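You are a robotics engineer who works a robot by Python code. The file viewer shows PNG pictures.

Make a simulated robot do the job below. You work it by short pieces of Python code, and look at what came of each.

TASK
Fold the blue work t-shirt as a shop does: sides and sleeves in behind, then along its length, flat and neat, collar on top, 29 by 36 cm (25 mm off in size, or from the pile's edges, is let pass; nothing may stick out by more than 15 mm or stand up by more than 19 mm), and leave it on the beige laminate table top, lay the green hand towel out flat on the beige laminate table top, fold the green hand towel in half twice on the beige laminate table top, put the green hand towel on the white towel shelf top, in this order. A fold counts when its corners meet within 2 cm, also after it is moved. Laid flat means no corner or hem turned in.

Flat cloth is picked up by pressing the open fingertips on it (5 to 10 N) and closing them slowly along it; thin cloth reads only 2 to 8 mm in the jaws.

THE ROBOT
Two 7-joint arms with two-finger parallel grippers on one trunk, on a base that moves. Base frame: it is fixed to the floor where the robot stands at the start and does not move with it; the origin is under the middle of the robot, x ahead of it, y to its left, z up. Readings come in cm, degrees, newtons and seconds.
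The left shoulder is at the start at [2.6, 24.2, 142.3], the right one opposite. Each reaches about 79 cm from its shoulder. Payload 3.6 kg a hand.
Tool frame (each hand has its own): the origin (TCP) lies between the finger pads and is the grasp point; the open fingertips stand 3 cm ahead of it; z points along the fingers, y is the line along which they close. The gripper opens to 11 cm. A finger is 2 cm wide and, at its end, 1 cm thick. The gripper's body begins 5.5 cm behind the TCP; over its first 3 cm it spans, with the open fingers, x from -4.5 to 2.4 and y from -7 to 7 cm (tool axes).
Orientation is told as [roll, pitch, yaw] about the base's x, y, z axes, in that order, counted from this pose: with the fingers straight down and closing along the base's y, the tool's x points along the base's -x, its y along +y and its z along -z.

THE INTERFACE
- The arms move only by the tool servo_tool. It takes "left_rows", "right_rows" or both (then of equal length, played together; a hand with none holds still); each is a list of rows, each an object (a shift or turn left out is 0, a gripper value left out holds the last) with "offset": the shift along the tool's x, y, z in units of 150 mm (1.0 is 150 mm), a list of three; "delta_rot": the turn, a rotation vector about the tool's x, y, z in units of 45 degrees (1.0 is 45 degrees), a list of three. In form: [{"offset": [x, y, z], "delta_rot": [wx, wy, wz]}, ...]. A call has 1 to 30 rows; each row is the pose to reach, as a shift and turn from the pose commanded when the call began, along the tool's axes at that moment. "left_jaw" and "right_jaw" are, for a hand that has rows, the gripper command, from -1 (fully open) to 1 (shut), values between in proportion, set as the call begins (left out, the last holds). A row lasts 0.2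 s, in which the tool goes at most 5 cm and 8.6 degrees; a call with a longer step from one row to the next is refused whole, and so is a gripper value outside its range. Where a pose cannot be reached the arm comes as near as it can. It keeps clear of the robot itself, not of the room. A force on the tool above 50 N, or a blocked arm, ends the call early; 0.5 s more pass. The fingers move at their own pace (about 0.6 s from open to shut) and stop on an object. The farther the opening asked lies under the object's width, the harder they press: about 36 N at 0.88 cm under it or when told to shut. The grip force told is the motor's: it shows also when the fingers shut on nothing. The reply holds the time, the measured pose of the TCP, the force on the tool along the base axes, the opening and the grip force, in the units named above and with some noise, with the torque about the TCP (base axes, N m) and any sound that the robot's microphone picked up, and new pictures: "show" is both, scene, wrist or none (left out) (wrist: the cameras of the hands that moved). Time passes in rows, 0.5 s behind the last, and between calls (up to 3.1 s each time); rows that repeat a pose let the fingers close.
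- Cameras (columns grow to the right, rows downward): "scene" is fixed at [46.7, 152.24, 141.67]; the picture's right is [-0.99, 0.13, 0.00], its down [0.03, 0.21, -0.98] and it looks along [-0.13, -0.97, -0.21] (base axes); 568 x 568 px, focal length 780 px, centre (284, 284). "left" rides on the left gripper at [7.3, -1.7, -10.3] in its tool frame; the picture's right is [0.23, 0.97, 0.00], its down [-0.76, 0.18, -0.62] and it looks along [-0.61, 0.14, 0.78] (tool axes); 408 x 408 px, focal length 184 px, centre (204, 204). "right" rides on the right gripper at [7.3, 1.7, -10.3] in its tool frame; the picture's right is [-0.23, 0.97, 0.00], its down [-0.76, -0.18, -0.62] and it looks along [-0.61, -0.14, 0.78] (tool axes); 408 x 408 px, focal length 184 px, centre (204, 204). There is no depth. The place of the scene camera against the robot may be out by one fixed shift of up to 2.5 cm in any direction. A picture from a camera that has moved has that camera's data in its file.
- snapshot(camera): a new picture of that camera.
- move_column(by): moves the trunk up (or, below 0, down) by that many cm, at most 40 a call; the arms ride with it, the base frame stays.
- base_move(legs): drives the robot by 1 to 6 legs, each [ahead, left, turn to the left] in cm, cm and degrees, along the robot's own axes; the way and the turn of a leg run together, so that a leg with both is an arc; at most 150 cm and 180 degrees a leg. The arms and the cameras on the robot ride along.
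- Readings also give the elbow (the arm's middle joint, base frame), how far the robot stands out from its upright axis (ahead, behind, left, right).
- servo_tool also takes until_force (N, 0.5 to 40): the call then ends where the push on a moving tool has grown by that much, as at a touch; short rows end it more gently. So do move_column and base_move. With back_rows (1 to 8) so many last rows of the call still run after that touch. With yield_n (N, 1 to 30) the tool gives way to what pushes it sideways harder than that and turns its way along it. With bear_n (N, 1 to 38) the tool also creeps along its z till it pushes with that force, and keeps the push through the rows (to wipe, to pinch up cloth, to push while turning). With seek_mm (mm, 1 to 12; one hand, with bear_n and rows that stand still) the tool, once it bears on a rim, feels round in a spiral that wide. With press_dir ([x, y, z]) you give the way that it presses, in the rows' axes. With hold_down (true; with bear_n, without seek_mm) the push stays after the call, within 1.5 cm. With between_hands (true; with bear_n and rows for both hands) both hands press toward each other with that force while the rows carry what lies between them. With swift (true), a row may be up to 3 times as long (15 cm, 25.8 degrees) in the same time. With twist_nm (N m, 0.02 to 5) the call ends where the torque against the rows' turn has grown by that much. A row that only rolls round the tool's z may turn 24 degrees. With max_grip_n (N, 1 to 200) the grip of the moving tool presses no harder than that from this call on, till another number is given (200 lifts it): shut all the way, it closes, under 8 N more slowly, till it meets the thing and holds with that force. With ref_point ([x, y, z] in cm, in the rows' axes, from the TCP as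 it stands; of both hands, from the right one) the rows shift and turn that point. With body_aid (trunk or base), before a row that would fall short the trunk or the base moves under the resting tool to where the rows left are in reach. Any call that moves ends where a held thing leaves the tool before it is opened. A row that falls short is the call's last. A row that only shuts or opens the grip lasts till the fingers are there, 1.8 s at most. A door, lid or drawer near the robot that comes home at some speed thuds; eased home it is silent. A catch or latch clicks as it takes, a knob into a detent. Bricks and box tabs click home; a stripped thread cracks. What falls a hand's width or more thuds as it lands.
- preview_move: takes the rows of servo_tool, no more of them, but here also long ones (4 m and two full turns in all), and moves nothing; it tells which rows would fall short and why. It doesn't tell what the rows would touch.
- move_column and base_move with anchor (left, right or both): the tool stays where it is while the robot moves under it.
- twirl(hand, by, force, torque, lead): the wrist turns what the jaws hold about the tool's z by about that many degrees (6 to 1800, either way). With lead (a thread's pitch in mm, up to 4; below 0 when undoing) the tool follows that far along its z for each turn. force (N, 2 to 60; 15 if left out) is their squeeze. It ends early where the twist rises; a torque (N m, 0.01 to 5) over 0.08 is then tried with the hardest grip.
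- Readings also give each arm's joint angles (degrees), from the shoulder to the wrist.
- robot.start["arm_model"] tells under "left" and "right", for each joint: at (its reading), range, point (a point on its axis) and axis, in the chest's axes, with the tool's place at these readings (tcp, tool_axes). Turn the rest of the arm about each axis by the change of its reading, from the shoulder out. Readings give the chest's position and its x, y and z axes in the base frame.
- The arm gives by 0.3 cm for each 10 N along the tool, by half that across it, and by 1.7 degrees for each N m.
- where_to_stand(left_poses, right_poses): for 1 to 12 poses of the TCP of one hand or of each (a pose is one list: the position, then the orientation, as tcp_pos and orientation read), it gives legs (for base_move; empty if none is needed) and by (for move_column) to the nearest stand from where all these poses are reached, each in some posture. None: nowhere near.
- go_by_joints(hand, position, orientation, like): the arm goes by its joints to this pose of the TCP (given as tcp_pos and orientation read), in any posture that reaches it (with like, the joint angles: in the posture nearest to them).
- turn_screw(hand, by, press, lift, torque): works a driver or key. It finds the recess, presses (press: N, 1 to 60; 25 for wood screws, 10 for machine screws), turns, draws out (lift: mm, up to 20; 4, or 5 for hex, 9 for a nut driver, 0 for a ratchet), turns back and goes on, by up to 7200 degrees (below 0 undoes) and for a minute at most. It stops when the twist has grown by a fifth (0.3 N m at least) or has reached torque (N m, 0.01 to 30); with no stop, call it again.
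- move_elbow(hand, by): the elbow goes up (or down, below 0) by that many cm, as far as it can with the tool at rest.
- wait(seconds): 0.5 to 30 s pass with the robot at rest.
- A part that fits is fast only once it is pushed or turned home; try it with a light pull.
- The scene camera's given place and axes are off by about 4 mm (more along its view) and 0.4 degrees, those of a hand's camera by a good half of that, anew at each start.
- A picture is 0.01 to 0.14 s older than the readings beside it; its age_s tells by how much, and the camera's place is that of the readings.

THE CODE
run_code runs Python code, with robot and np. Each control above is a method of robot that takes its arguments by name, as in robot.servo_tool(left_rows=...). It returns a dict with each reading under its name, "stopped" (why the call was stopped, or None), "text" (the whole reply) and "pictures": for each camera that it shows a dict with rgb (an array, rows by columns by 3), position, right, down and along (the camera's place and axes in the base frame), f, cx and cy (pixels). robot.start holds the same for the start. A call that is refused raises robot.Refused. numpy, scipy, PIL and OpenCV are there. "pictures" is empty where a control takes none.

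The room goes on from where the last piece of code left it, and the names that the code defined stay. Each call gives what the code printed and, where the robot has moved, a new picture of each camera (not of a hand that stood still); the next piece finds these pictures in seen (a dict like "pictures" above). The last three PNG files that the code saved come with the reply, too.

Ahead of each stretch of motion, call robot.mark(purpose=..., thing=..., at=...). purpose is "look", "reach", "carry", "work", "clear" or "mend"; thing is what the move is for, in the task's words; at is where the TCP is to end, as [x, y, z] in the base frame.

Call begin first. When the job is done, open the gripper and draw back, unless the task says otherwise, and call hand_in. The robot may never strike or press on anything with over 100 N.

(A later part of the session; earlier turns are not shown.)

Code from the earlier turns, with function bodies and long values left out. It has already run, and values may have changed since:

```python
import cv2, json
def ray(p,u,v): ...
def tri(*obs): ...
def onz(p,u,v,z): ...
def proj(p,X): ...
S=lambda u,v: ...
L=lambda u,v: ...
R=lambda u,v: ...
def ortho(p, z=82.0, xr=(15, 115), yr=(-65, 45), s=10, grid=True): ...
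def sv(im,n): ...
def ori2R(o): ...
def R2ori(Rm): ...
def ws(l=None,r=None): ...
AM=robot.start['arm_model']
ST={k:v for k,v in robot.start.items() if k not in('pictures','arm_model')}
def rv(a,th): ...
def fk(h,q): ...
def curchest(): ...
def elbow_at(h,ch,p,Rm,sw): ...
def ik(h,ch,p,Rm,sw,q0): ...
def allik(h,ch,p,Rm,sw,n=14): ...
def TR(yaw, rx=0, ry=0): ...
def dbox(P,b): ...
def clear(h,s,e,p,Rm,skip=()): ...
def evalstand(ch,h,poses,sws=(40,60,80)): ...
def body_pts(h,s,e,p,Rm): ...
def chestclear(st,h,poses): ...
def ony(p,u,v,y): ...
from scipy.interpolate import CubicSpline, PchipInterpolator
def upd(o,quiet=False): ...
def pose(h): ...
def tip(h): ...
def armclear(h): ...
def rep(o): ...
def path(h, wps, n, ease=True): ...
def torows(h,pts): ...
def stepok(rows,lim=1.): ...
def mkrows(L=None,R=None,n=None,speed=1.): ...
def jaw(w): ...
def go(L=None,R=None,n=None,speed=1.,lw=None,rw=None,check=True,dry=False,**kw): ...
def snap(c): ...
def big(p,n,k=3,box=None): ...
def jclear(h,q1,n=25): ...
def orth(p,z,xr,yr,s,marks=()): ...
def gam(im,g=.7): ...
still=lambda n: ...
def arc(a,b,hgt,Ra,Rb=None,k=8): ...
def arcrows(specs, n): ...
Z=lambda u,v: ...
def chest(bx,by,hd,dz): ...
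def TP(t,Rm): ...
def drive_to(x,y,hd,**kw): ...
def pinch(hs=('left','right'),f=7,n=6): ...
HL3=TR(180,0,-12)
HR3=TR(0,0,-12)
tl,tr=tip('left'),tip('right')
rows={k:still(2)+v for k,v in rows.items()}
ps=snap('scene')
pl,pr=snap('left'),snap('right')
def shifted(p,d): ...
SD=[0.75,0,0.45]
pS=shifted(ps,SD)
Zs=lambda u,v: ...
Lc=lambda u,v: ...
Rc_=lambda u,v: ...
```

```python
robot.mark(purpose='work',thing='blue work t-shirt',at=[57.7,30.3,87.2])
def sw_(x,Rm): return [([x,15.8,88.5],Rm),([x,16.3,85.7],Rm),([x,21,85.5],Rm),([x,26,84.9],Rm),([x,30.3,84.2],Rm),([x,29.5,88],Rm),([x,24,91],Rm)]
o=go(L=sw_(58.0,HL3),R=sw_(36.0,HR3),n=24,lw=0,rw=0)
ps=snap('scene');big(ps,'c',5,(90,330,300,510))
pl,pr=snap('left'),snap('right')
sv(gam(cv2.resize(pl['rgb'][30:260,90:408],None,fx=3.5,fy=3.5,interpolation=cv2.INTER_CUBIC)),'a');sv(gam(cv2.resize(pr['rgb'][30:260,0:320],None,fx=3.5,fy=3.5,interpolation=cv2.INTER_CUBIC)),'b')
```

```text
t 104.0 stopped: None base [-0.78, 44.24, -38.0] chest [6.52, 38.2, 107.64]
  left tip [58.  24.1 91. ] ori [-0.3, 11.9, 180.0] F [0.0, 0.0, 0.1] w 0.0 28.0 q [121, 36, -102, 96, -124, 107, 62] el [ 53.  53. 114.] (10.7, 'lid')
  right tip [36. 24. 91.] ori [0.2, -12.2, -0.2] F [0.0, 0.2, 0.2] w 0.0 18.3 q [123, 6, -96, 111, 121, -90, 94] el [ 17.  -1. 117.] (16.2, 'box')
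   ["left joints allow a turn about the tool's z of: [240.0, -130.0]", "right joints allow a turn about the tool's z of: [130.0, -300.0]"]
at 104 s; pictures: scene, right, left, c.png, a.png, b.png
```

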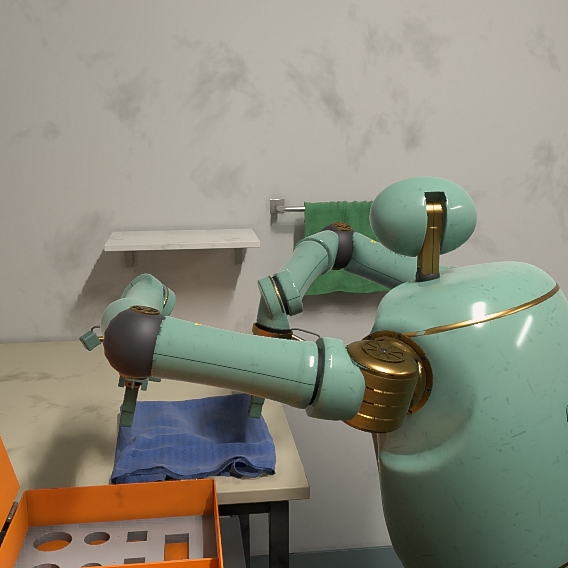

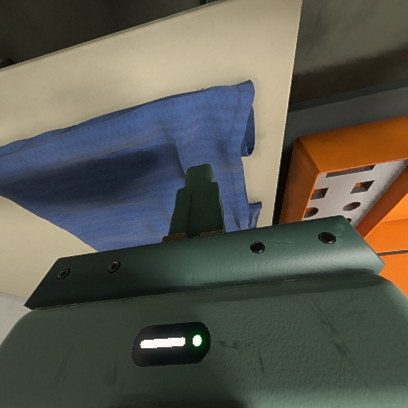

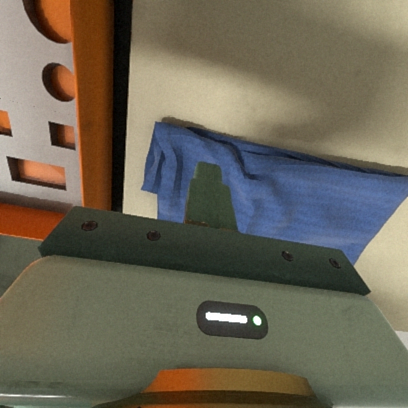

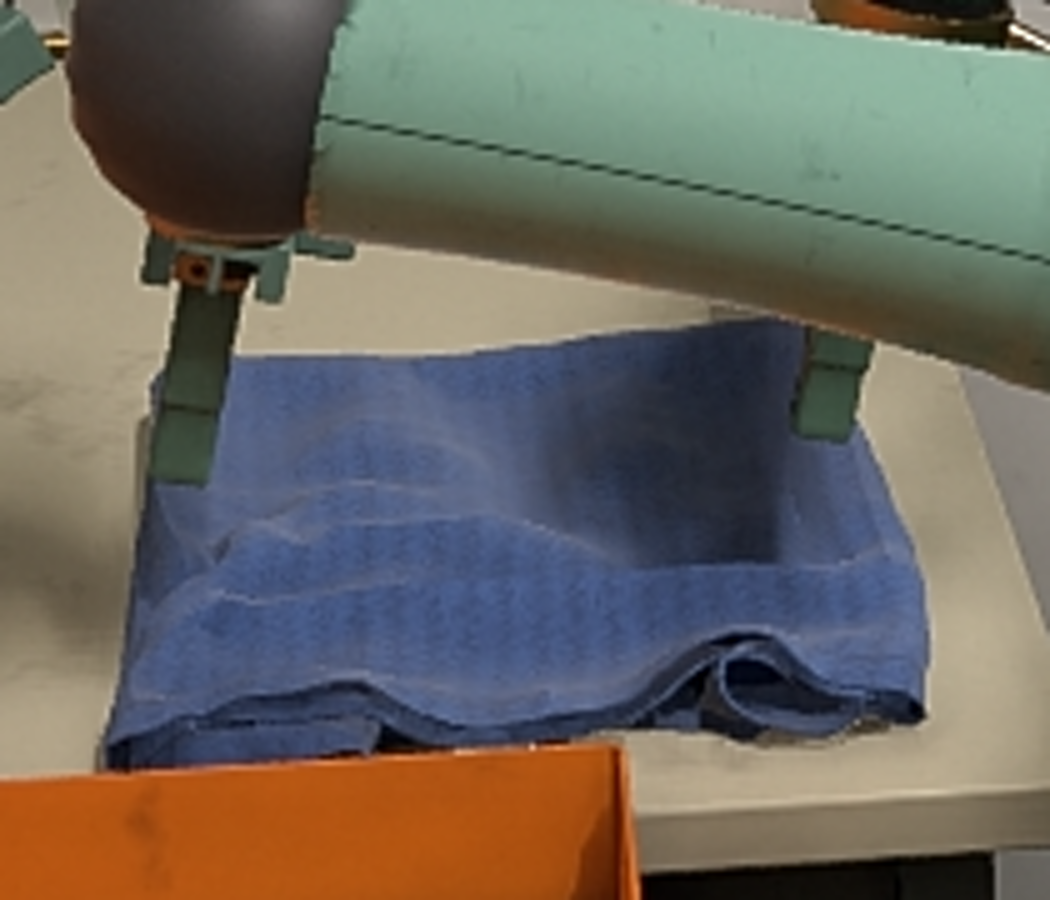

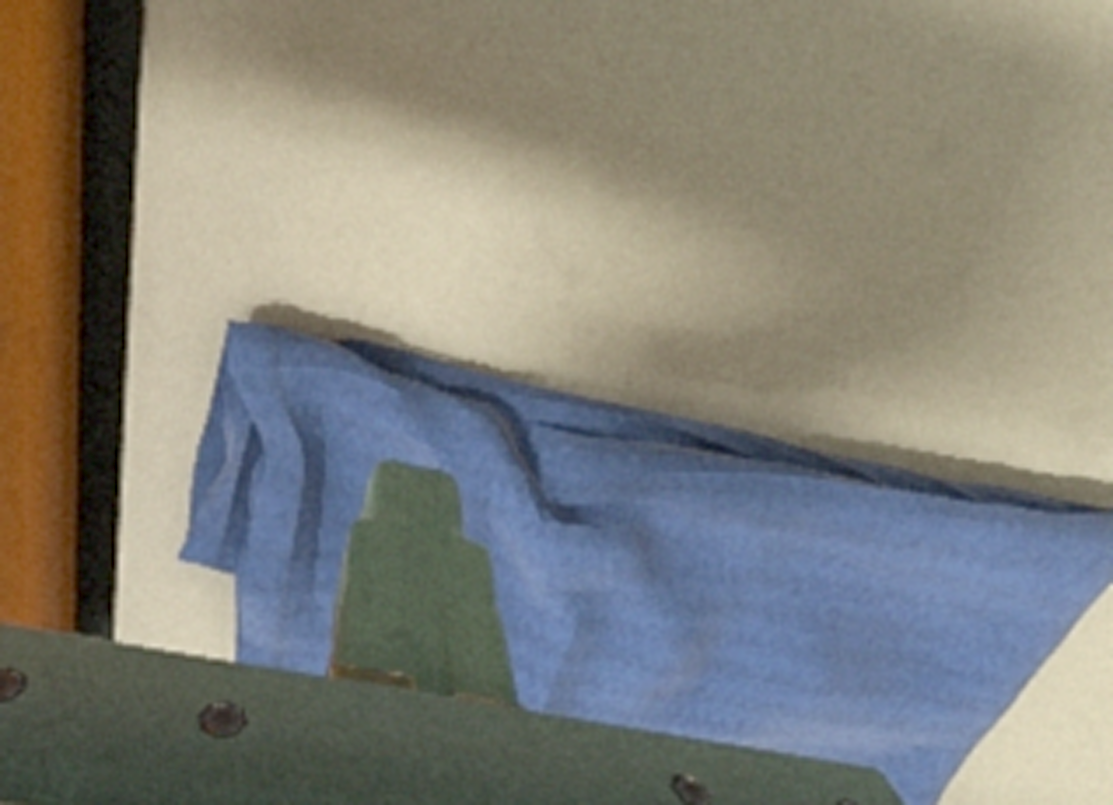

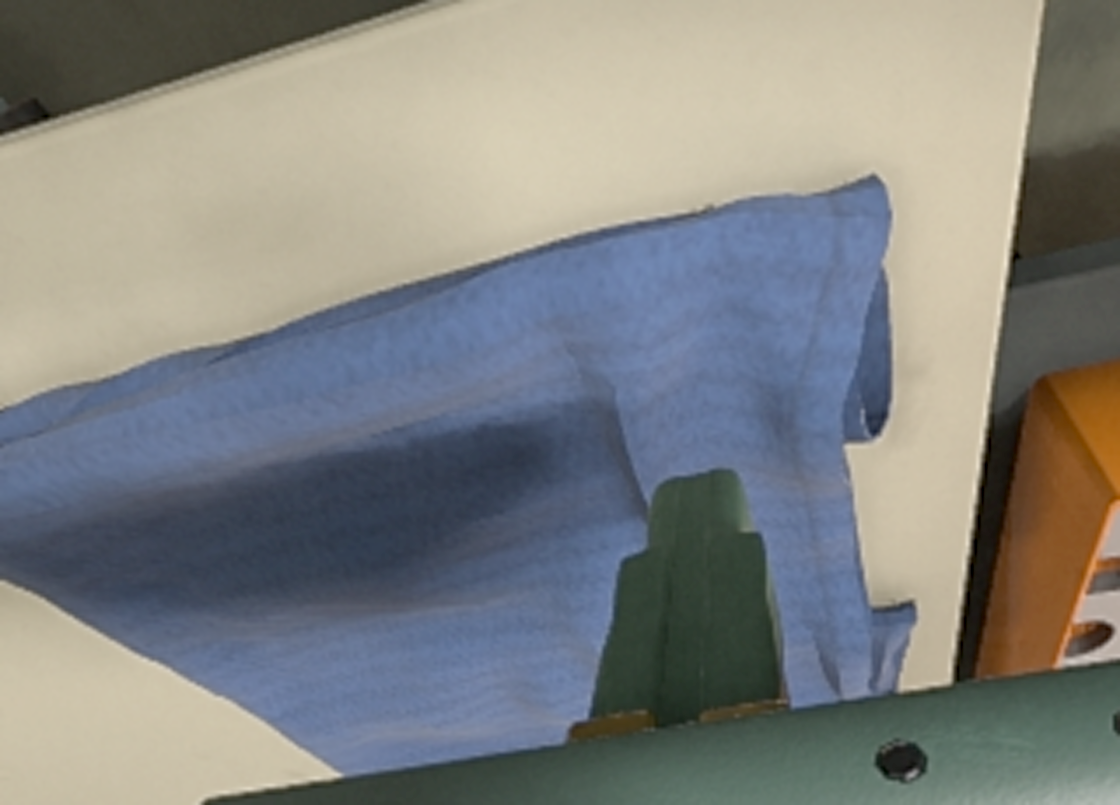

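```python
pS=shifted(ps,SD)
Zs=lambda u,v:(pS,90+u/5,330+v/5);Lc=lambda u,v:(pl,90+u/3.5,30+v/3.5);Rc_=lambda u,v:(pr,u/3.5,30+v/3.5)
print('near corner',tri(Zs(924,715),Rc_(876,176)),'near flap curl',tri(Zs(718,670),Rc_(868,440)),'far corner',tri(Zs(107,745),Lc(230,322)),'far flap tip',tri(Lc(180,556),Rc_(915,603)))
sv(gam(orth(pl,83.3,(28,66),(-10,36),22)),'a');sv(gam(orth(pr,83.3,(28,66),(-10,36),22)),'b');sv(gam(cv2.resize(ps['rgb'][440:495,100:290],None,fx=7,fy=7,interpolation=cv2.INTER_CUBIC)),'c')
```

```text
near corner (array([32.9, 29.5, 82.9]), [0.04, 0.04]) near flap curl (array([40. , 28.7, 84.6]), [0.05, 0.05]) far corner (array([60.4, 29.6, 83.6]), [0.06, 0.06]) far flap tip (array([51.9, 30.8, 82.6]), [0.05, 0.05])
at 104 s; pictures: a.png, b.png, c.png
```

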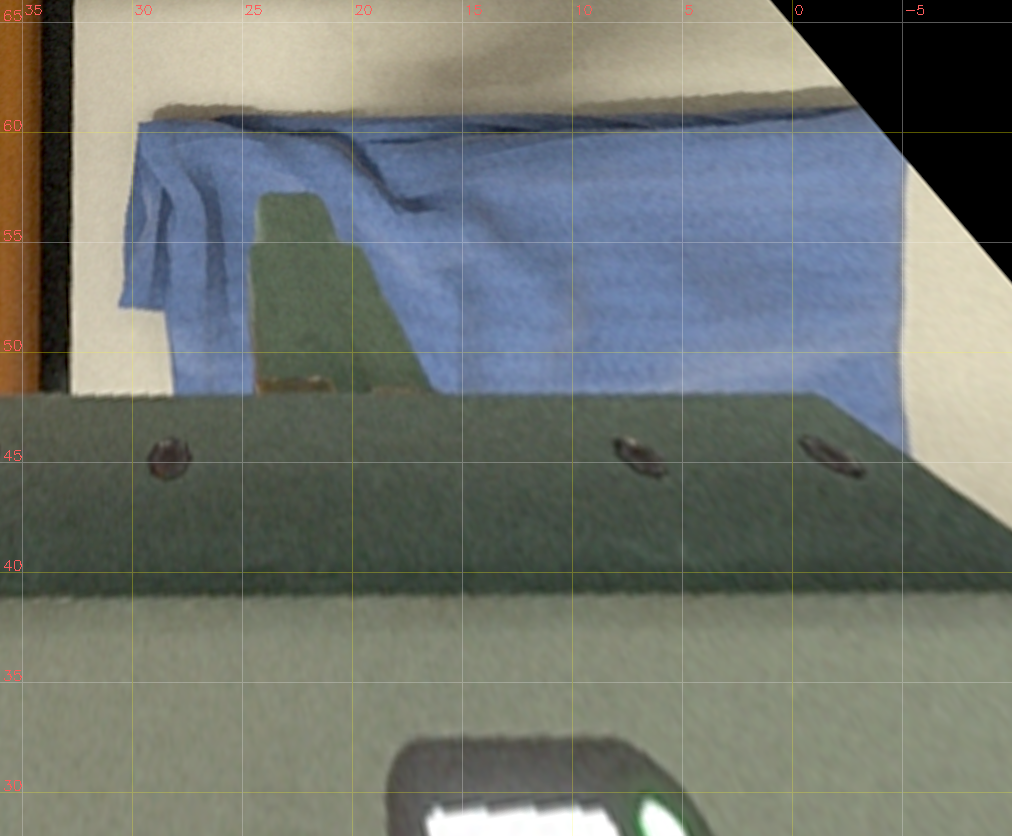

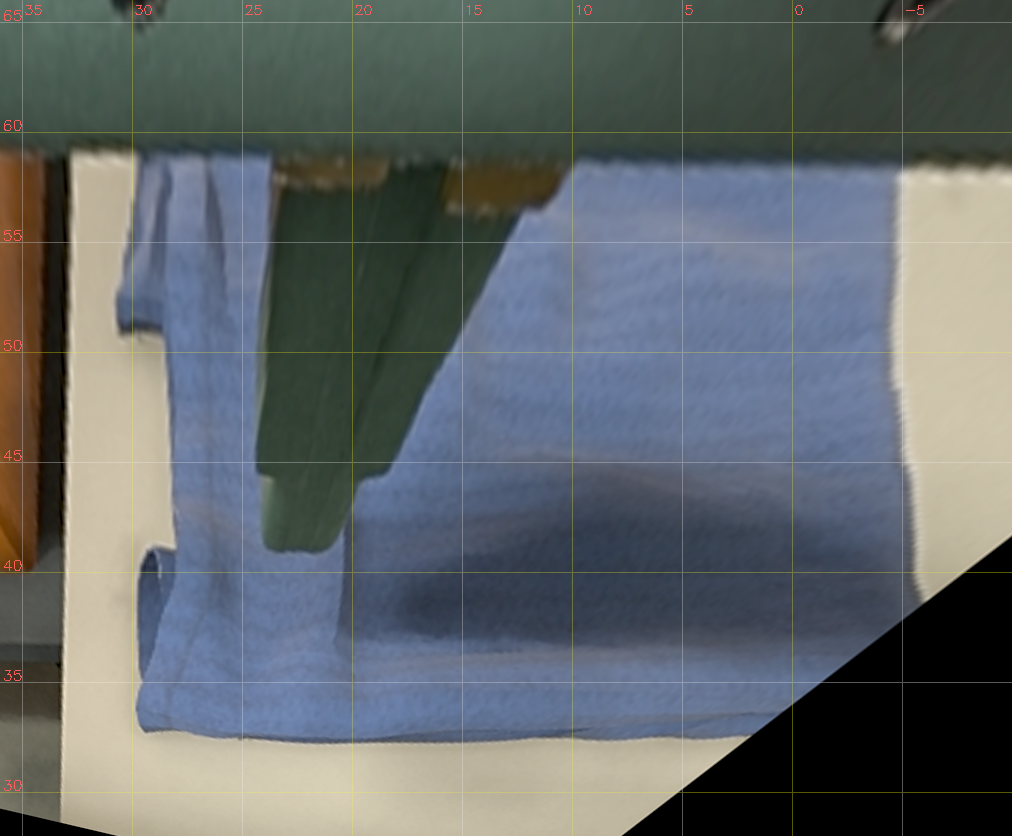

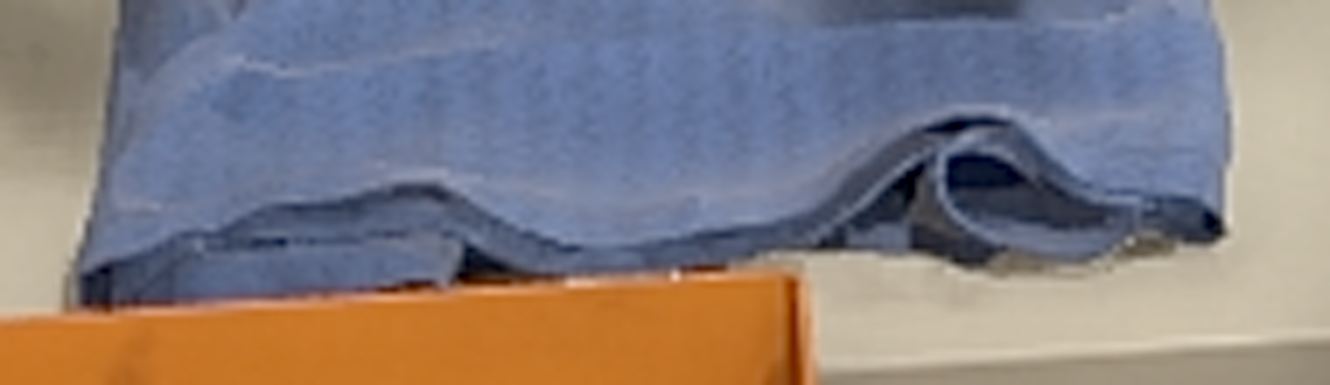

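```python
def pathcheck(st,h,poses,sw=78,q0=None):
    ch=chest(*st);q=np.array(ST[h+'_joint angles']) if q0 is None else q0;s=ch[0]+ch[1]@np.array(AM[h]['point'][1]);out=[]
    for p,Rm in poses:
        e,d=elbow_at(h,ch,p,Rm,sw)
        if e is None: out.append(('far',round(d)));continue
        r=ik(h,ch,p,Rm,sw,q);q=r[0];rg=np.array(AM[h]['range']);m=np.minimum(q-rg[:,0],rg[:,1]-q);c=clear(h,s,e,p,Rm,('table',))
        out.append((round(d),f'j{m.argmin()+1}:{m.min():.0f}',f'{c[1][0]}{c[0]:.0f}',f'c{chestclear(st,h,[(p,Rm)]):.0f}'))
    return out
def TY(yaw,rx,ry,turn=0): return rv([0,0,1],np.radians(turn))@TR(yaw,rx,ry)
def flipposes(yc=-6):
    L_=[TP([57,-2,83.3],TR(180,9,-15)),TP([57,0,102],TR(180,0,-15)),TP([57,2,120],TY(180,0,-10,20)),TP([62,yc+10,120],TY(180,-15,0,55)),TP([67,yc+10,120],TR(270,0,-30)),TP([52,yc+10,100],TR(270,0,-35)),TP([36,yc+10,85],TR(270,0,-42))]
    R_=[TP([37,-2,83.3],TR(0,9,-15)),TP([37,0,102],TR(0,0,-15)),TP([38,-5,120],TY(0,0,-10,20)),TP([50,yc-6,120],TY(0,-15,0,55)),TP([67,yc-10,120],TR(90,0,-30)),TP([52,yc-10,100],TR(90,0,-35)),TP([36,yc-10,85],TR(90,0,-42))]
    return L_,R_
for st in[(-3,8,-20,-24),(-3,8,-10,-24),(-2,12,-20,-24),(-3,4,-12,-20)]:
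    L_,R_=flipposes(-3);print(st);print('  L',pathcheck(st,'left',L_));print('  R',pathcheck(st,'right',R_))
```

```text
(-3, 8, -20, -24)
  L [(54, 'j5:31', 'b27', 'c36'), (49, 'j5:41', 'l27', 'c34'), (55, 'j6:32', 'l34', 'c36'), (54, 'j1:39', 'l26', 'c37'), (53, 'j5:38', 'l27', 'c38'), (35, 'j7:10', 'l27', 'c20'), (29, 'j5:0', 'b24', 'c4')]
  R [(40, 'j2:35', 's4', 'c14'), (40, 'j2:29', 's12', 'c12'), (47, 'j5:12', 'r20', 'c18'), (56, 'j2:19', 's21', 'c31'), ('far', 64), (44, 'j2:43', 's7', 'c27'), (31, 'j4:15', 's5', 'c10')]
(-3, 8, -10, -24)
  L [(58, 'j2:14', 'b27', 'c36'), (53, 'j2:30', 's30', 'c35'), (59, 'j2:18', 'l35', 'c38'), (58, 'j2:32', 'l26', 'c39'), (57, 'j2:31', 'l27', 'c40'), (39, 'j5:14', 'b30', 'c22'), (32, 'j5:0', 'b24', 'c4')]
  R [(36, 'j4:27', 's2', 'c13'), (36, 'j4:26', 's12', 'c12'), (43, 'j5:9', 's19', 'c17'), (52, 'j5:18', 's19', 'c31'), (60, 'j2:21', 's21', 'c44'), (40, 'j4:35', 's6', 'c26'), (27, 'j4:7', 's2', 'c8')]
(-2, 12, -20, -24)
  L [(55, 'j2:25', 'b26', 'c36'), (50, 'j2:40', 'l27', 'c34'), (56, 'j6:30', 'l34', 'c36'), (55, 'j1:41', 'l26', 'c37'), (54, 'j5:36', 'l27', 'c38'), (36, 'j7:9', 'l25', 'c21'), (31, 'j5:0', 'b25', 'c4')]
  R [(38, 'j4:31', 's5', 'c14'), (38, 'j4:30', 's13', 'c12'), (45, 'j5:10', 'r21', 'c18'), (54, 'j5:21', 's22', 'c32'), ('far', 63), (43, 'j4:43', 's8', 'c28'), (30, 'j4:12', 'r7', 'c11')]
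(-3, 4, -12, -20)
  L [(56, 'j2:24', 's29', 'c36'), (50, 'j2:40', 's30', 'c34'), (55, 'j2:34', 'l35', 'c36'), (55, 'j2:45', 'l26', 'c38'), (54, 'j5:40', 'l27', 'c38'), (37, 'j5:9', 'b30', 'c21'), (31, 'j5:0', 'b25', 'c3')]
  R [(41, 'j3:31', 's3', 'c12'), (39, 'j2:30', 's13', 'c12'), (44, 'j5:18', 'r19', 'c16'), (53, 'j5:24', 's20', 'c30'), ('far', 61), (42, 'j4:41', 's7', 'c25'), (32, 'j4:17', 's1', 'c8')]
at 104 s; pictures: none, as the robot has not moved
```

```python
def flipposes(yc=-6):
    L_=[TP([57,-2,83.3],TR(180,9,-20)),TP([57,0,102],TR(180,0,-20)),TP([57,2,119],TY(180,0,-15,20)),TP([62,yc+10,119],TY(180,-25,0,55)),TP([68,yc+10,119],TR(270,0,-45)),TP([52,yc+10,100],TR(270,0,-38)),TP([35,yc+10,85],TR(270,0,-30))]
    R_=[TP([37,-2,83.3],TR(0,9,-10)),TP([37,0,102],TR(0,0,-10)),TP([38,-5,119],TY(0,0,-10,20)),TP([50,yc-6,119],TY(0,-25,0,55)),TP([68,yc-10,119],TR(90,0,-45)),TP([52,yc-10,100],TR(90,0,-38)),TP([35,yc-10,85],TR(90,0,-30))]
    return L_,R_
for st in[(-2,6,-15,-15),(-3,6,-15,-18),(-3,10,-20,-18),(-2,8,-12,-20)]:
    L_,R_=flipposes(-2);print(st);print('  L',pathcheck(st,'left',L_,70));print('  R',pathcheck(st,'right',R_,70))
```

```text
(-2, 6, -15, -15)
  L [(57, 'j2:21', 's29', 'c33'), (49, 'j3:35', 's30', 'c32'), (52, 'j2:38', 'l35', 'c34'), (49, 'j3:33', 'l24', 'c33'), (48, 'j7:26', 'l26', 'c32'), (36, 'j7:0', 'b29', 'c19'), (34, 'j5:0', 'b24', 'c5')]
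  R [(45, 'j3:23', 's9', 'c13'), (41, 'j2:28', 's19', 'c12'), (42, 'j5:26', 'r23', 'c15'), (50, 'j2:28', 's24', 'c26'), (56, 'j2:26', 's21', 'c38'), (43, 'j3:32', 's12', 'c24'), (36, 'j3:17', 's5', 'c10')]
(-3, 6, -15, -18)
  L [(56, 'j2:23', 's29', 'c34'), (49, 'j3:37', 's30', 'c32'), (53, 'j2:37', 'l35', 'c36'), (50, 'j3:34', 'l24', 'c35'), (49, 'j5:30', 'l26', 'c33'), (36, 'j7:0', 'b29', 'c20'), (32, 'j5:0', 'b24', 'c6')]
  R [(44, 'j3:25', 's7', 'c14'), (41, 'j2:28', 's17', 'c13'), (43, 'j5:21', 'r22', 'c16'), (51, 'j2:26', 's23', 'c27'), (57, 'j2:23', 's20', 'c39'), (43, 'j3:34', 's11', 'c25'), (35, 'j3:19', 's4', 'c11')]
(-3, 10, -20, -18)
  L [(57, 'j2:23', 's29', 'c35'), (49, 'j3:36', 'l30', 'c33'), (53, 'j2:38', 'l35', 'c36'), (49, 'j3:33', 'l24', 'c34'), (48, 'j5:28', 'l26', 'c33'), (36, 'j7:0', 'b29', 'c20'), (33, 'j5:0', 'b24', 'c6')]
  R [(44, 'j3:26', 's9', 'c15'), (41, 'j2:30', 's18', 'c14'), (44, 'j5:21', 'r23', 'c18'), (52, 'j2:25', 's25', 'c28'), (59, 'j2:17', 's22', 'c40'), (45, 'j3:34', 's12', 'c27'), (36, 'j3:21', 's8', 'c13')]
(-2, 8, -12, -20)
  L [(57, 'j2:16', 's29', 'c34'), (50, 'j2:33', 's30', 'c32'), (55, 'j2:28', 'l35', 'c35'), (51, 'j3:38', 'l24', 'c35'), (50, 'j5:31', 'l26', 'c34'), (37, 'j7:0', 'b29', 'c20'), (32, 'j5:0', 'b24', 'c6')]
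  R [(40, 'j3:25', 's6', 'c13'), (38, 'j4:31', 's17', 'c12'), (41, 'j5:17', 'r21', 'c15'), (48, 'j5:33', 's22', 'c27'), (55, 'j2:34', 's19', 'c38'), (40, 'j3:33', 's10', 'c24'), (31, 'j4:15', 's3', 'c10')]
at 104 s; pictures: none, as the robot has not moved
```

```python
def flipposes(yc=-2,xe=37,le=-28):
    L_=[TP([57.5,-2,83.3],TR(0,9,-15)),TP([57.5,0,102],TR(0,0,-15)),TP([57.5,2,119],TY(0,0,-15,20)),TP([62,yc+10,119],TY(0,-25,0,55)),TP([xe+33,yc+10,119],TR(90,0,-45)),TP([xe+17,yc+10,100],TR(90,0,-38)),TP([xe,yc+10,85],TR(90,0,le))]
    R_=[TP([36.5,-2,83.3],TR(0,9,-15)),TP([36.5,0,102],TR(0,0,-15)),TP([38,-5,119],TY(0,0,-15,20)),TP([50,yc-6,119],TY(0,-25,0,55)),TP([xe+33,yc-10,119],TR(90,0,-45)),TP([xe+17,yc-10,100],TR(90,0,-38)),TP([xe,yc-10,85],TR(90,0,le))]
    return L_,R_
qL=np.array([112,20,-110,70,-110,90,-130.])
for st in[(-3,6,-15,-18),(-4,4,-8,-20),(-3,4,-10,-18)]:
  for xe in (37,40):
    L_,R_=flipposes(-2,xe);print(st,xe);print('  L',pathcheck(st,'left',L_,68,qL));print('  R',pathcheck(st,'right',R_,72))
```

```text
(-3, 6, -15, -18) 37
  L [(58, 'j2:20', 's29', 'c34'), (51, 'j3:35', 's30', 'c32'), (54, 'j2:36', 'l34', 'c34'), (50, 'j3:32', 'l27', 'c35'), (51, 'j5:34', 'l27', 'c35'), (38, 'j5:10', 'b29', 'c22'), (33, 'j5:0', 'b25', 'c8')]
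  R [(42, 'j3:25', 's6', 'c12'), (39, 'j2:30', 's17', 'c11'), (41, 'j5:28', 'r21', 'c15'), (51, 'j2:27', 's23', 'c27'), (59, 'j2:17', 's21', 'c40'), (45, 'j3:36', 's10', 'c27'), (37, 'j3:23', 's4', 'c14')]
(-3, 6, -15, -18) 40
  L [(58, 'j2:20', 's29', 'c34'), (51, 'j3:35', 's30', 'c32'), (54, 'j2:36', 'l34', 'c34'), (50, 'j3:32', 'l27', 'c35'), (53, 'j3:35', 'l26', 'c38'), (40, 'j5:13', 'l28', 'c25'), (35, 'j5:0', 'b25', 'c11')]
  R [(42, 'j3:25', 's6', 'c12'), (39, 'j2:30', 's17', 'c11'), (41, 'j5:28', 'r21', 'c15'), (51, 'j2:27', 's23', 'c27'), ('far', 62), (48, 'j3:36', 's10', 'c30'), (39, 'j3:25', 's4', 'c16')]
(-4, 4, -8, -20) 37
  L [(59, 'j2:11', 's29', 'c34'), (53, 'j2:30', 's30', 'c34'), (57, 'j2:26', 'l34', 'c35'), (53, 'j3:36', 'l27', 'c38'), (54, 'j3:38', 'l27', 'c38'), (40, 'j5:16', 'b29', 'c24'), (33, 'j5:0', 'b25', 'c10')]
  R [(40, 'j3:26', 's5', 'c13'), (38, 'j4:31', 's15', 'c12'), (41, 'j5:24', 'r19', 'c15'), (50, 'j2:32', 's21', 'c28'), (58, 'j2:28', 's18', 'c41'), (43, 'j3:36', 's9', 'c26'), (34, 'j4:21', 's2', 'c13')]
(-4, 4, -8, -20) 40
  L [(59, 'j2:11', 's29', 'c34'), (53, 'j2:30', 's30', 'c34'), (57, 'j2:26', 'l34', 'c35'), (53, 'j3:36', 'l27', 'c38'), (57, 'j2:35', 'l26', 'c41'), (43, 'j5:19', 'l28', 'c27'), (35, 'j5:2', 'b25', 'c13')]
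  R [(40, 'j3:26', 's5', 'c13'), (38, 'j4:31', 's15', 'c12'), (41, 'j5:24', 'r19', 'c15'), (50, 'j2:32', 's21', 'c28'), ('far', 60), (46, 'j3:36', 's9', 'c30'), (36, 'j3:25', 's2', 'c16')]
(-3, 4, -10, -18) 37
  L [(59, 'j2:15', 's29', 'c33'), (52, 'j2:34', 's30', 'c32'), (55, 'j2:31', 'l34', 'c34'), (51, 'j3:34', 'l27', 'c36'), (52, 'j3:36', 'l27', 'c36'), (39, 'j5:12', 'b29', 'c22'), (34, 'j5:0', 'b25', 'c9')]
  R [(41, 'j3:25', 's6', 'c12'), (38, 'j2:31', 's16', 'c11'), (40, 'j5:28', 'r20', 'c14'), (50, 'j2:30', 's22', 'c27'), (57, 'j2:26', 's19', 'c40'), (43, 'j3:35', 's10', 'c26'), (35, 'j3:22', 's3', 'c12')]
(-3, 4, -10, -18) 40
  L [(59, 'j2:15', 's29', 'c33'), (52, 'j2:34', 's30', 'c32'), (55, 'j2:31', 'l34', 'c34'), (51, 'j3:34', 'l27', 'c36'), (55, 'j3:36', 'l26', 'c39'), (41, 'j5:15', 'l28', 'c25'), (35, 'j5:0', 'b25', 'c12')]
  R [(41, 'j3:25', 's6', 'c12'), (38, 'j2:31', 's16', 'c11'), (40, 'j5:28', 'r20', 'c14'), (50, 'j2:30', 's22', 'c27'), ('far', 60), (46, 'j3:36', 's10', 'c29'), (38, 'j3:24', 's3', 'c15')]
at 104 s; pictures: none, as the robot has not moved
```

```python
robot.mark(purpose='reach',thing='blue work t-shirt',at=[57,-2,86.3])
o=upd(robot.move_column(by=16),True)
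o=drive_to(-3,6,-16)
pl,pr=snap('left'),snap('right')
def flipposes(yc=-2,xe=36,le=-45):
    L_=[TP([57.5,-2,83.3],TR(180,9,-15)),TP([57.5,0,102],TR(180,0,-15)),TP([57.5,2,119],TY(180,0,-15,20)),TP([62,yc+10,119],TY(180,-25,0,55)),TP([xe+33,yc+10,119],TR(270,0,-45)),TP([xe+17,yc+10,100],TR(270,0,-45)),TP([xe,yc+10,85],TR(270,0,le))]
    R_=[TP([36.5,-2,83.3],TR(0,9,-15)),TP([36.5,0,102],TR(0,0,-15)),TP([38,-5,119],TY(0,0,-15,20)),TP([50,yc-6,119],TY(0,-25,0,55)),TP([xe+33,yc-10,119],TR(90,0,-45)),TP([xe+17,yc-10,100],TR(90,0,-45)),TP([xe,yc-10,85],TR(90,0,le))]
    return L_,R_
L_,R_=flipposes();st=(-3,6,-16,-19)
print('  L',pathcheck(st,'left',L_,72,np.array([112,20,-110,60,130,-95,-100.])));print('  R',pathcheck(st,'right',R_,72))
pp,Rm=TP([58,0,101],TR(180,0,-12));qq=ik('left',curchest(),pp,Rm,72,[112,20,-110,60,130,-95,-100.]);print(qq)
for a in jclear('left',qq[0],8):print(a)
sv(gam(orth(pl,83.5,(28,66),(-10,36),22)),'a');sv(gam(orth(pr,83.5,(28,66),(-10,36),22)),'b');big(snap('scene'),'c',5,(90,350,300,510))
```

```text
t 109.3 stopped: None base [-2.9, 6.45, -15.7] chest [1.03, 5.27, 123.57]
  left tip [ 59.5  10.1 107. ] ori [0.0, 11.9, -157.7] F [-0.1, 0.3, 0.0] w 0.0 28.2 q [110, 30, -102, 79, -122, 104, 54] el [ 40.  33. 130.] (21.7, 'lid')
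  right tip [ 39.1   1.7 107. ] ori [-0.2, -12.1, 22.1] F [0.0, -0.1, -0.2] w 0.0 18.0 q [119, 5, -103, 100, 124, -81, 78] el [ 25. -26. 135.] (20.7, 'shelf')
  L [(57, 'j2:24', 's29', 'c36'), (50, 'j3:39', 'l30', 'c35'), (53, 'j5:25', 'l35', 'c36'), (50, 'j5:35', 'l24', 'c35'), (49, 'j3:39', 'l25', 'c34'), (35, 'j4:23', 'b27', 'c19'), (32, 'j3:12', 'b24', 'c2')]
  R [(42, 'j3:26', 's6', 'c12'), (39, 'j2:29', 's16', 'c11'), (42, 'j5:26', 'r20', 'c15'), (51, 'j2:25', 's22', 'c27'), (59, 'j2:18', 's20', 'c40'), (42, 'j3:35', 's9', 'c24'), (34, 'j3:17', 's3', 'c8')]
(array([ 105.7,   15.8, -108.3,   71.5,  118.3,  -88.5,  -82.7]), np.float64(0.0001269882262868119), np.float64(0.030599556151710384), np.float64(38.74729431537443))
(21.7, 'lid', [59.0, 10.0, 110.0], [40.0, 33.0, 129.0])
(27.6, 'lid', [55.0, -0.0, 110.0], [40.0, 32.0, 129.0])
(28.0, 'lid', [54.0, -9.0, 115.0], [40.0, 31.0, 129.0])
(28.3, 'lid', [57.0, -13.0, 121.0], [40.0, 30.0, 129.0])
(28.7, 'lid', [64.0, -13.0, 122.0], [40.0, 29.0, 128.0])
(29.1, 'lid', [68.0, -9.0, 117.0], [40.0, 27.0, 128.0])
(29.1, 'shelf', [66.0, -4.0, 109.0], [40.0, 26.0, 128.0])
(30.0, 'lid', [57.0, 0.0, 104.0], [40.0, 25.0, 128.0])
at 109 s; pictures: scene, right, left, a.png, b.png, c.png
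```

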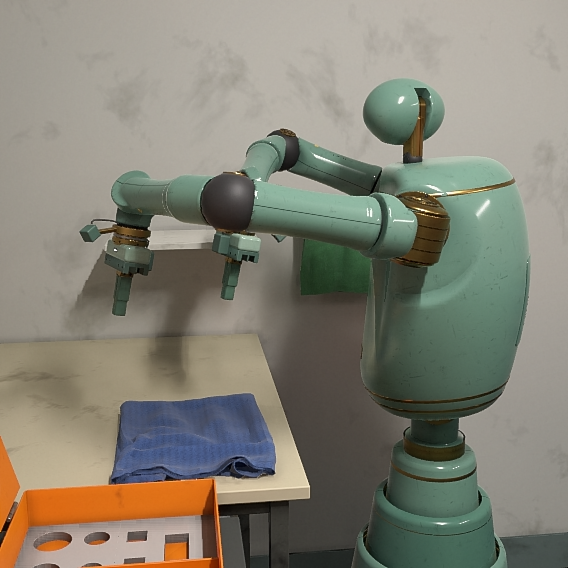

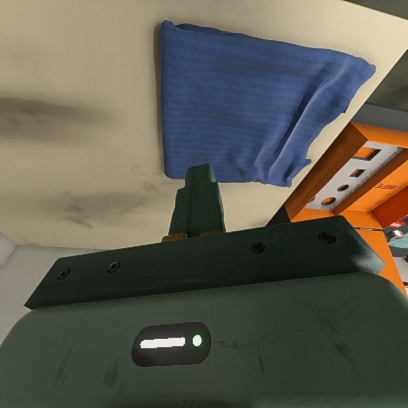

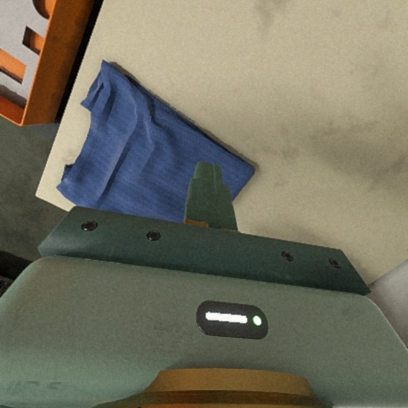

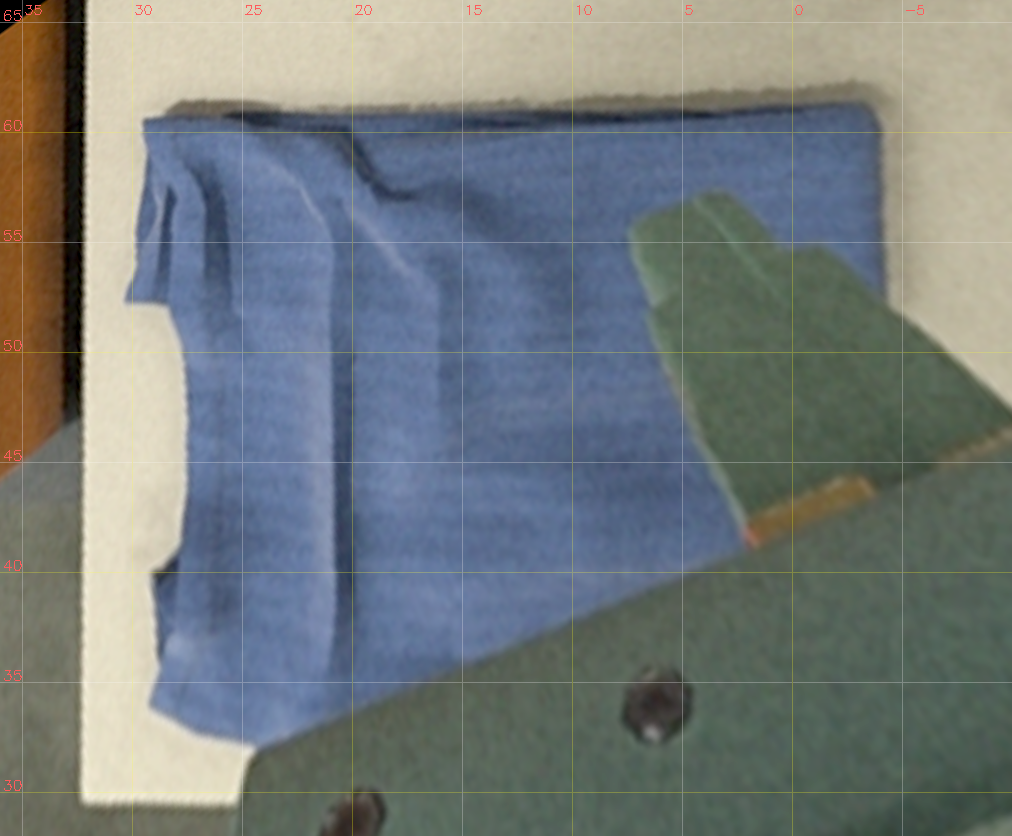

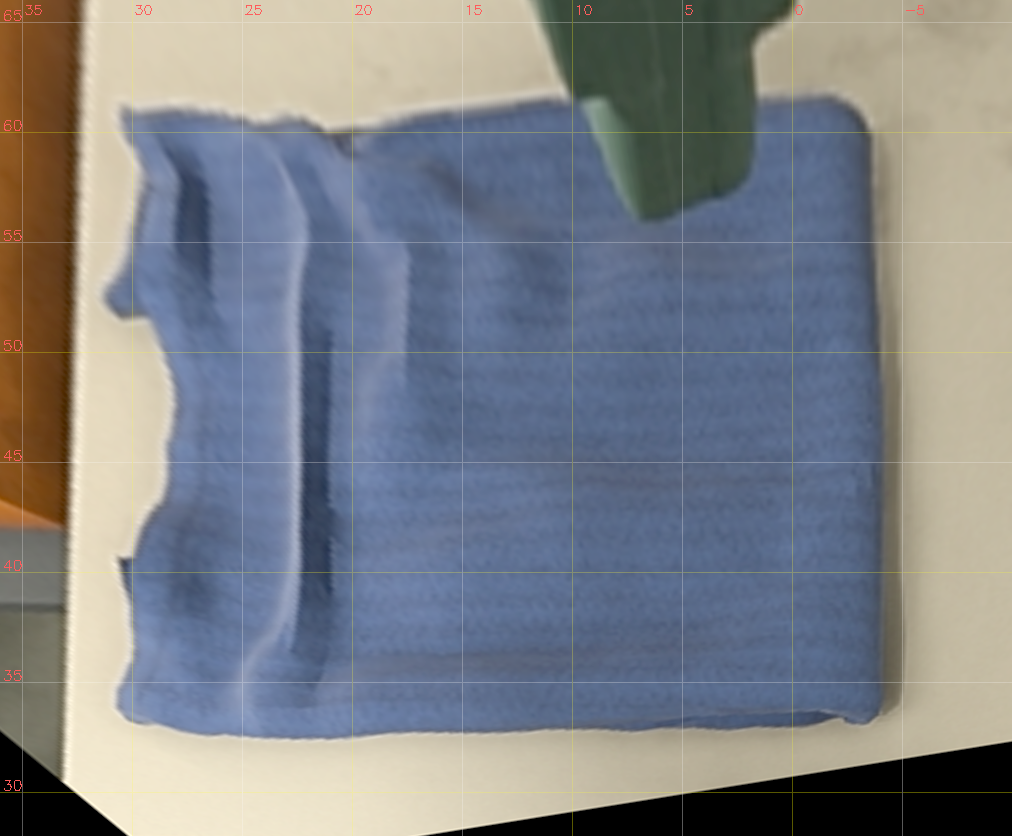

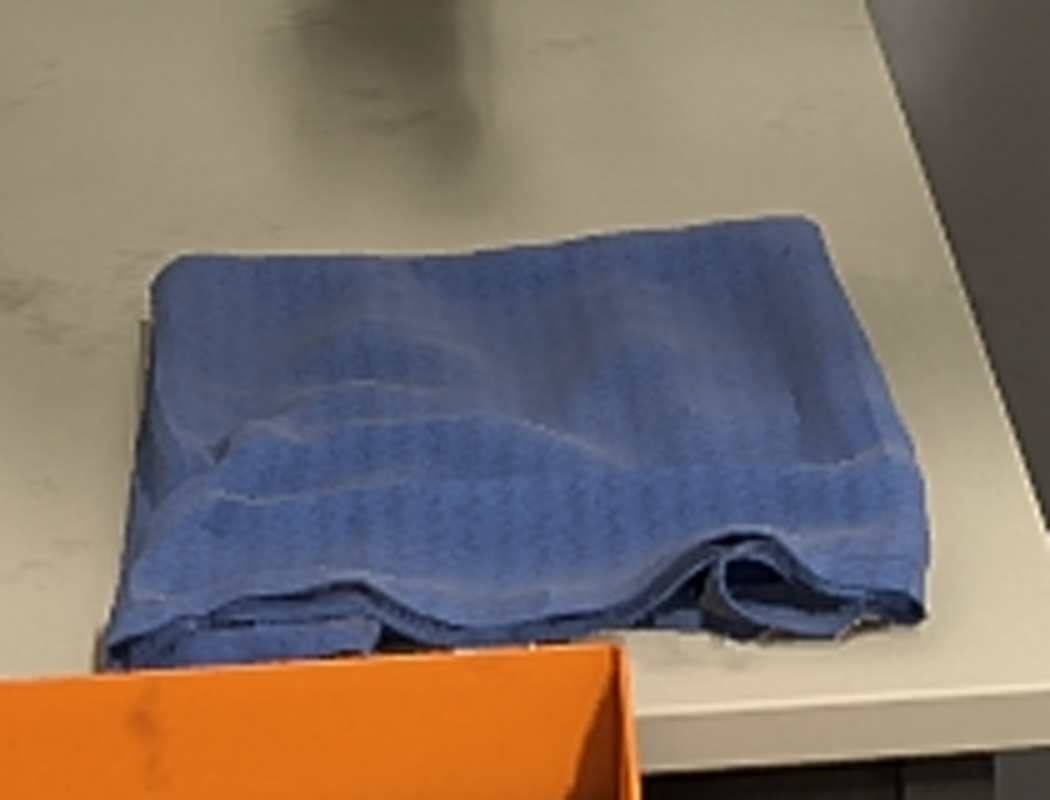

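```python
def turnposes(k=7):
    out={'left':[],'right':[]}
    for t in np.linspace(0,1,k):
        a=-90*t;c=np.array([np.interp(t,[0,.35,.7,1],[47,47.5,46.5,41.3]),np.interp(t,[0,.35,1],[13,7.5,5]),83.3]);Z_=rv([0,0,1],np.radians(a))
        out['left'].append((c+Z_@np.array([-7,9,0]),Z_@TR(135)));out['right'].append((c+Z_@np.array([7,-9,0]),Z_@TR(135)))
    return out
tp=turnposes(4);st=(-3,6.4,-16,-19)
for h in tp: print(h,pathcheck(st,h,[TP(*a) for a in tp[h]],72))
yc=5
for nm,yaw,q0 in(('same',90,np.array([112,20,-110,70,-110,90,-40.])),('other',270,np.array([112,20,-110,60,130,-95,0.])),('other90',90,np.array([112,20,-110,60,130,-95,-150.]))):
    print(nm,pathcheck((-24,yc,0,-22),'left',[TP([20,yc+10,84],TR(yaw,0,-70)),TP([27,yc+10,82.5],TR(yaw,0,-70)),TP([32,yc+10,100],TR(yaw,0,-40)),TP([33,yc+10,119],TR(yaw,0,-10))],72,q0),
      pathcheck((4,yc,0,-22),'left',[TP([33,yc+10,119],TR(yaw,0,-10)),TP([48,yc+10,102],TR(yaw,0,0)),TP([64,yc+10,85],TR(yaw,0,10))],72,q0))
print('R',pathcheck((-24,yc,0,-22),'right',[TP([20,yc-10,84],TR(90,0,-70)),TP([27,yc-10,82.5],TR(90,0,-70)),TP([32,yc-10,100],TR(90,0,-40)),TP([33,yc-10,119],TR(90,0,-10))],72),
      pathcheck((4,yc,0,-22),'right',[TP([33,yc-10,119],TR(90,0,-10)),TP([48,yc-10,102],TR(90,0,0)),TP([64,yc-10,85],TR(90,0,10))],72))
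```

```text
left [(36, 'j4:25', 'b9', 'c17'), (41, 'j3:31', 'b13', 'c22'), (46, 'j3:33', 'b15', 'c28'), (47, 'j3:33', 'b17', 'c29')]
right [('far', 64), (58, 'j2:12', 's15', 'c30'), (51, 'j2:24', 's10', 'c24'), (43, 'j2:27', 's9', 'c14')]
same [(36, 'j3:0', 'b33', 'c4'), (41, 'j3:0', 'b27', 'c11'), (38, 'j5:12', 'b31', 'c22'), (53, 'j2:40', 'l41', 'c33')] [(31, 'j4:15', 'l41', 'c5'), (40, 'j4:36', 'l24', 'c22'), ('far', 60)]
other [(36, 'j3:8', 'b34', 'c4'), (41, 'j3:16', 'b29', 'c11'), (38, 'j4:31', 'b32', 'c22'), (53, 'j5:17', 'l42', 'c33')] [(31, 'j5:2', 'b42', 'c5'), (40, 'j5:31', 'l25', 'c22'), ('far', 60)]
other90 [(36, 'j3:8', 'b33', 'c4'), (41, 'j3:16', 'b27', 'c11'), (38, 'j7:22', 'b31', 'c22'), (53, 'j7:0', 'l41', 'c33')] [(31, 'j5:2', 'l41', 'c5'), (40, 'j7:5', 'l24', 'c22'), ('far', 60)]
R [(36, 'j3:8', 's16', 'c4'), (41, 'j3:16', 's16', 'c11'), (38, 'j4:31', 'r14', 'c22'), (53, 'j5:17', 'r24', 'c33')] [(31, 'j5:2', 's17', 'c5'), (40, 'j5:31', 's13', 'c22'), ('far', 60)]
at 109 s; pictures: none, as the robot has not moved
```

```python
def turnposes(k):
    out={'left':[],'right':[]}
    for t in np.linspace(0,1,k):
        a=-90*t;c=np.array([PchipInterpolator([0,.35,.7,1],[47,47.6,46.6,41.4])(t),PchipInterpolator([0,.35,1],[13,7.5,5])(t),83.3]);Z_=rv([0,0,1],np.radians(a))
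        out['left'].append((c+Z_@np.array([-4,9.5,0]),Z_@TR(290)));out['right'].append((c+Z_@np.array([3,-9.5,0]),Z_@TR(110)))
    return out
tp=turnposes(4);st=(-3,6.4,-16,-27)
print(pathcheck(st,'left',[TP(*a) for a in tp['left']],72,np.array([112,20,-110,100,110,-85,50.])));print(pathcheck(st,'right',[TP(*a) for a in tp['right']],72))
pp,Rm=TP([47,21,102],TR(280));qq=ik('left',curchest(),pp,Rm,70,[112,20,-110,100,115,-85,50.]);print(qq)
for a in jclear('left',qq[0],6):print(a)
robot.mark(purpose='reach',thing='blue work t-shirt',at=[43,22.5,86.5])
o=upd(robot.go_by_joints(hand='left',position=pp.tolist(),orientation=R2ori(Rm).tolist(),like=qq[0].tolist()),True)
o=upd(robot.move_column(by=-8),True)
tp=turnposes(17)
o=go(L=[(tp['left'][0][0]+[0,0,1.2],tp['left'][0][1])],R=[(tp['right'][0][0]+[-2,0,6],TR(95)),(tp['right'][0][0]+[0,0,1.2],tp['right'][0][1])])
```

```text
[(33, 'j4:20', 'b11', 'c20'), (40, 'j3:29', 'b12', 'c25'), (45, 'j3:32', 'b15', 'c30'), (44, 'j3:33', 'b20', 'c30')]
[(57, 'j2:5', 's18', 'c30'), (51, 'j2:21', 's9', 'c26'), (46, 'j2:25', 's8', 'c22'), (41, 'j2:22', 's9', 'c10')]
(array([ 124.7,   53.5, -125.2,  112.6,  126.8,  -87.3,   13.6]), np.float64(0.0007229278951599703), np.float64(0.03778408465473385), np.float64(21.799254112000327))
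(21.7, 'lid', [59.0, 10.0, 110.0], [40.0, 33.0, 129.0])
(25.9, 'lid', [53.0, 0.0, 112.0], [39.0, 36.0, 130.0])
(26.3, 'lid', [54.0, -4.0, 121.0], [38.0, 38.0, 131.0])
(22.2, 'lid', [61.0, 1.0, 122.0], [37.0, 41.0, 132.0])
(20.9, 'lid', [61.0, 12.0, 112.0], [36.0, 43.0, 132.0])
(21.7, 'lid', [47.0, 21.0, 105.0], [34.0, 46.0, 132.0])
t 119.2 stopped: None base [-2.9, 6.45, -15.7] chest [3.51, 4.52, 115.46]
  left tip [43.  22.5 84.4] ori [-0.1, 0.1, -70.3] F [-0.1, 0.1, 0.1] w 0.0 27.8 q [97, 65, -104, 126, 106, -92, 35] el [ 34.  49. 114.] (12.0, 'box')
  right tip [50.   3.5 84.3] ori [0.3, -0.1, 110.1] F [0.0, 0.1, 0.4] w 0.0 18.6 q [91, -15, -94, 50, 116, -100, -29] el [ 30. -17. 110.] (16.4, 'shelf')
   ["left joints allow a turn about the tool's z of: [210.0, -140.0]", "right joints allow a turn about the tool's z of: [220.0, -140.0]"]
at 119 s; pictures: scene, right, left
```

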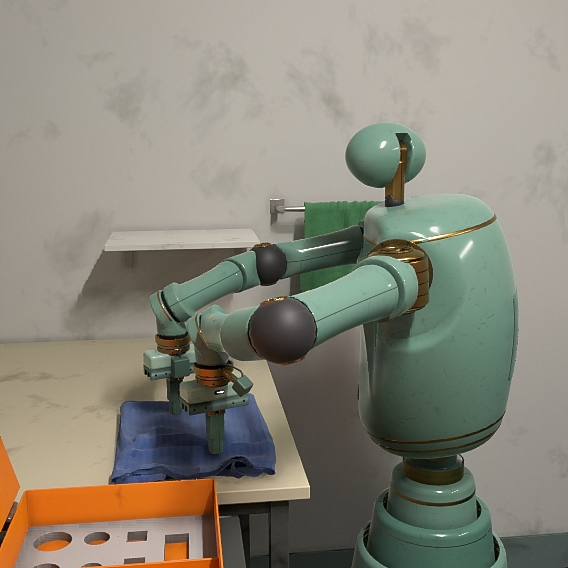

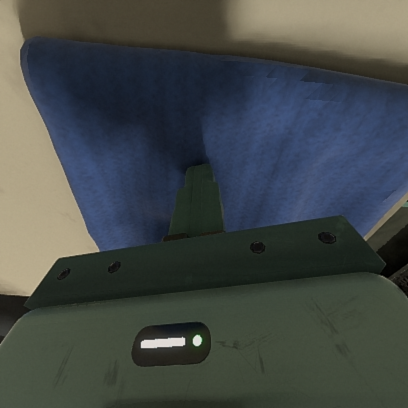

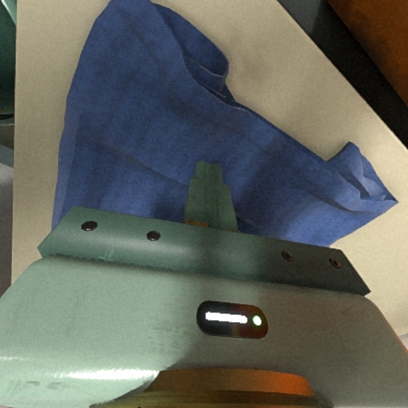

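```python
robot.mark(purpose='work',thing='blue work t-shirt',at=[47.4,9,86.3])
o=go(L=[([43,20,84.7],TR(290)),([43,18.8,84.0],TR(290))],R=[([50,3.5,83.5],TR(110))],n=4)
o=upd(robot.servo_tool(left_rows=still(6),right_rows=still(6),bear_n=4),True);print(tip('left'),tip('right'),ST['left_ft_force'],ST['right_ft_force'])
c0=np.array([47,13,0.]);pts={}
for h in('left','right'):
    t0=tip(h);Ra=pose(h)[1];pts[h]=[]
    for i in range(1,25):
        t=i/24;t=.5*t+.5*(3*t*t-2*t**3);Z_=rv([0,0,1],np.radians(-90*t))
        c=np.array([PchipInterpolator([0,.35,.7,1],[47,47.6,46.6,41.2])(t),PchipInterpolator([0,.35,1],[13,7.5,5])(t),0])
        pts[h].append((c+Z_@(t0-c0),Z_@Ra))
rows={h+'_rows':torows(h,pts[h]) for h in pts};t=robot.preview_move(**rows)['text'];print(t)
if 'every row' in t: o=upd(robot.servo_tool(**rows,bear_n=4))
big(snap('scene'),'c',5,(100,340,330,520))
```

```text
t 121.1 stopped: None base [-2.9, 6.45, -15.7] chest [3.51, 4.52, 115.46]
  left tip [43.  18.7 84. ] ori [0.4, 0.0, -69.8] F [0.1, 0.2, 0.5] w 0.0 27.8 q [96, 58, -104, 124, 105, -92, 41] el [ 37.  46. 113.] (13.6, 'box')
  right tip [50.   3.5 83.5] ori [-0.1, 0.2, 110.0] F [0.0, 0.2, 0.4] w 0.0 17.8 q [90, -15, -95, 50, 114, -99, -29] el [ 30. -17. 110.] (16.4, 'shelf')
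   ["left joints allow a turn about the tool's z of: [210.0, -130.0]", "right joints allow a turn about the tool's z of: [210.0, -140.0]"]
[43.  18.8 83.4] [50.   3.5 82.9] [0.3, -0.1, 1.3] [0.1, 0.0, 2.2]
every row is in reach
t 128.2 stopped: None base [-2.9, 6.45, -15.7] chest [3.48, 4.52, 115.46]
  left tip [47.1  9.  83.2] ori [0.3, 0.0, -159.5] F [0.7, 0.8, 3.6] w 0.0 27.9 q [89, 39, -94, 106, 108, -98, -46] el [ 41.  37. 110.] (18.9, 'box')
  right tip [31.7  1.9 83. ] ori [-0.3, -0.2, 19.9] F [1.4, -0.8, 4.4] w 0.0 18.3 q [104, -1, -112, 107, 109, -81, 95] el [ 30. -25. 116.] (8.9, 'shelf')
   ["left joints allow a turn about the tool's z of: [130.0, -240.0]", "right joints allow a turn about the tool's z of: [110.0, -280.0]"]
at 129 s; pictures: scene, right, left, c.png
```

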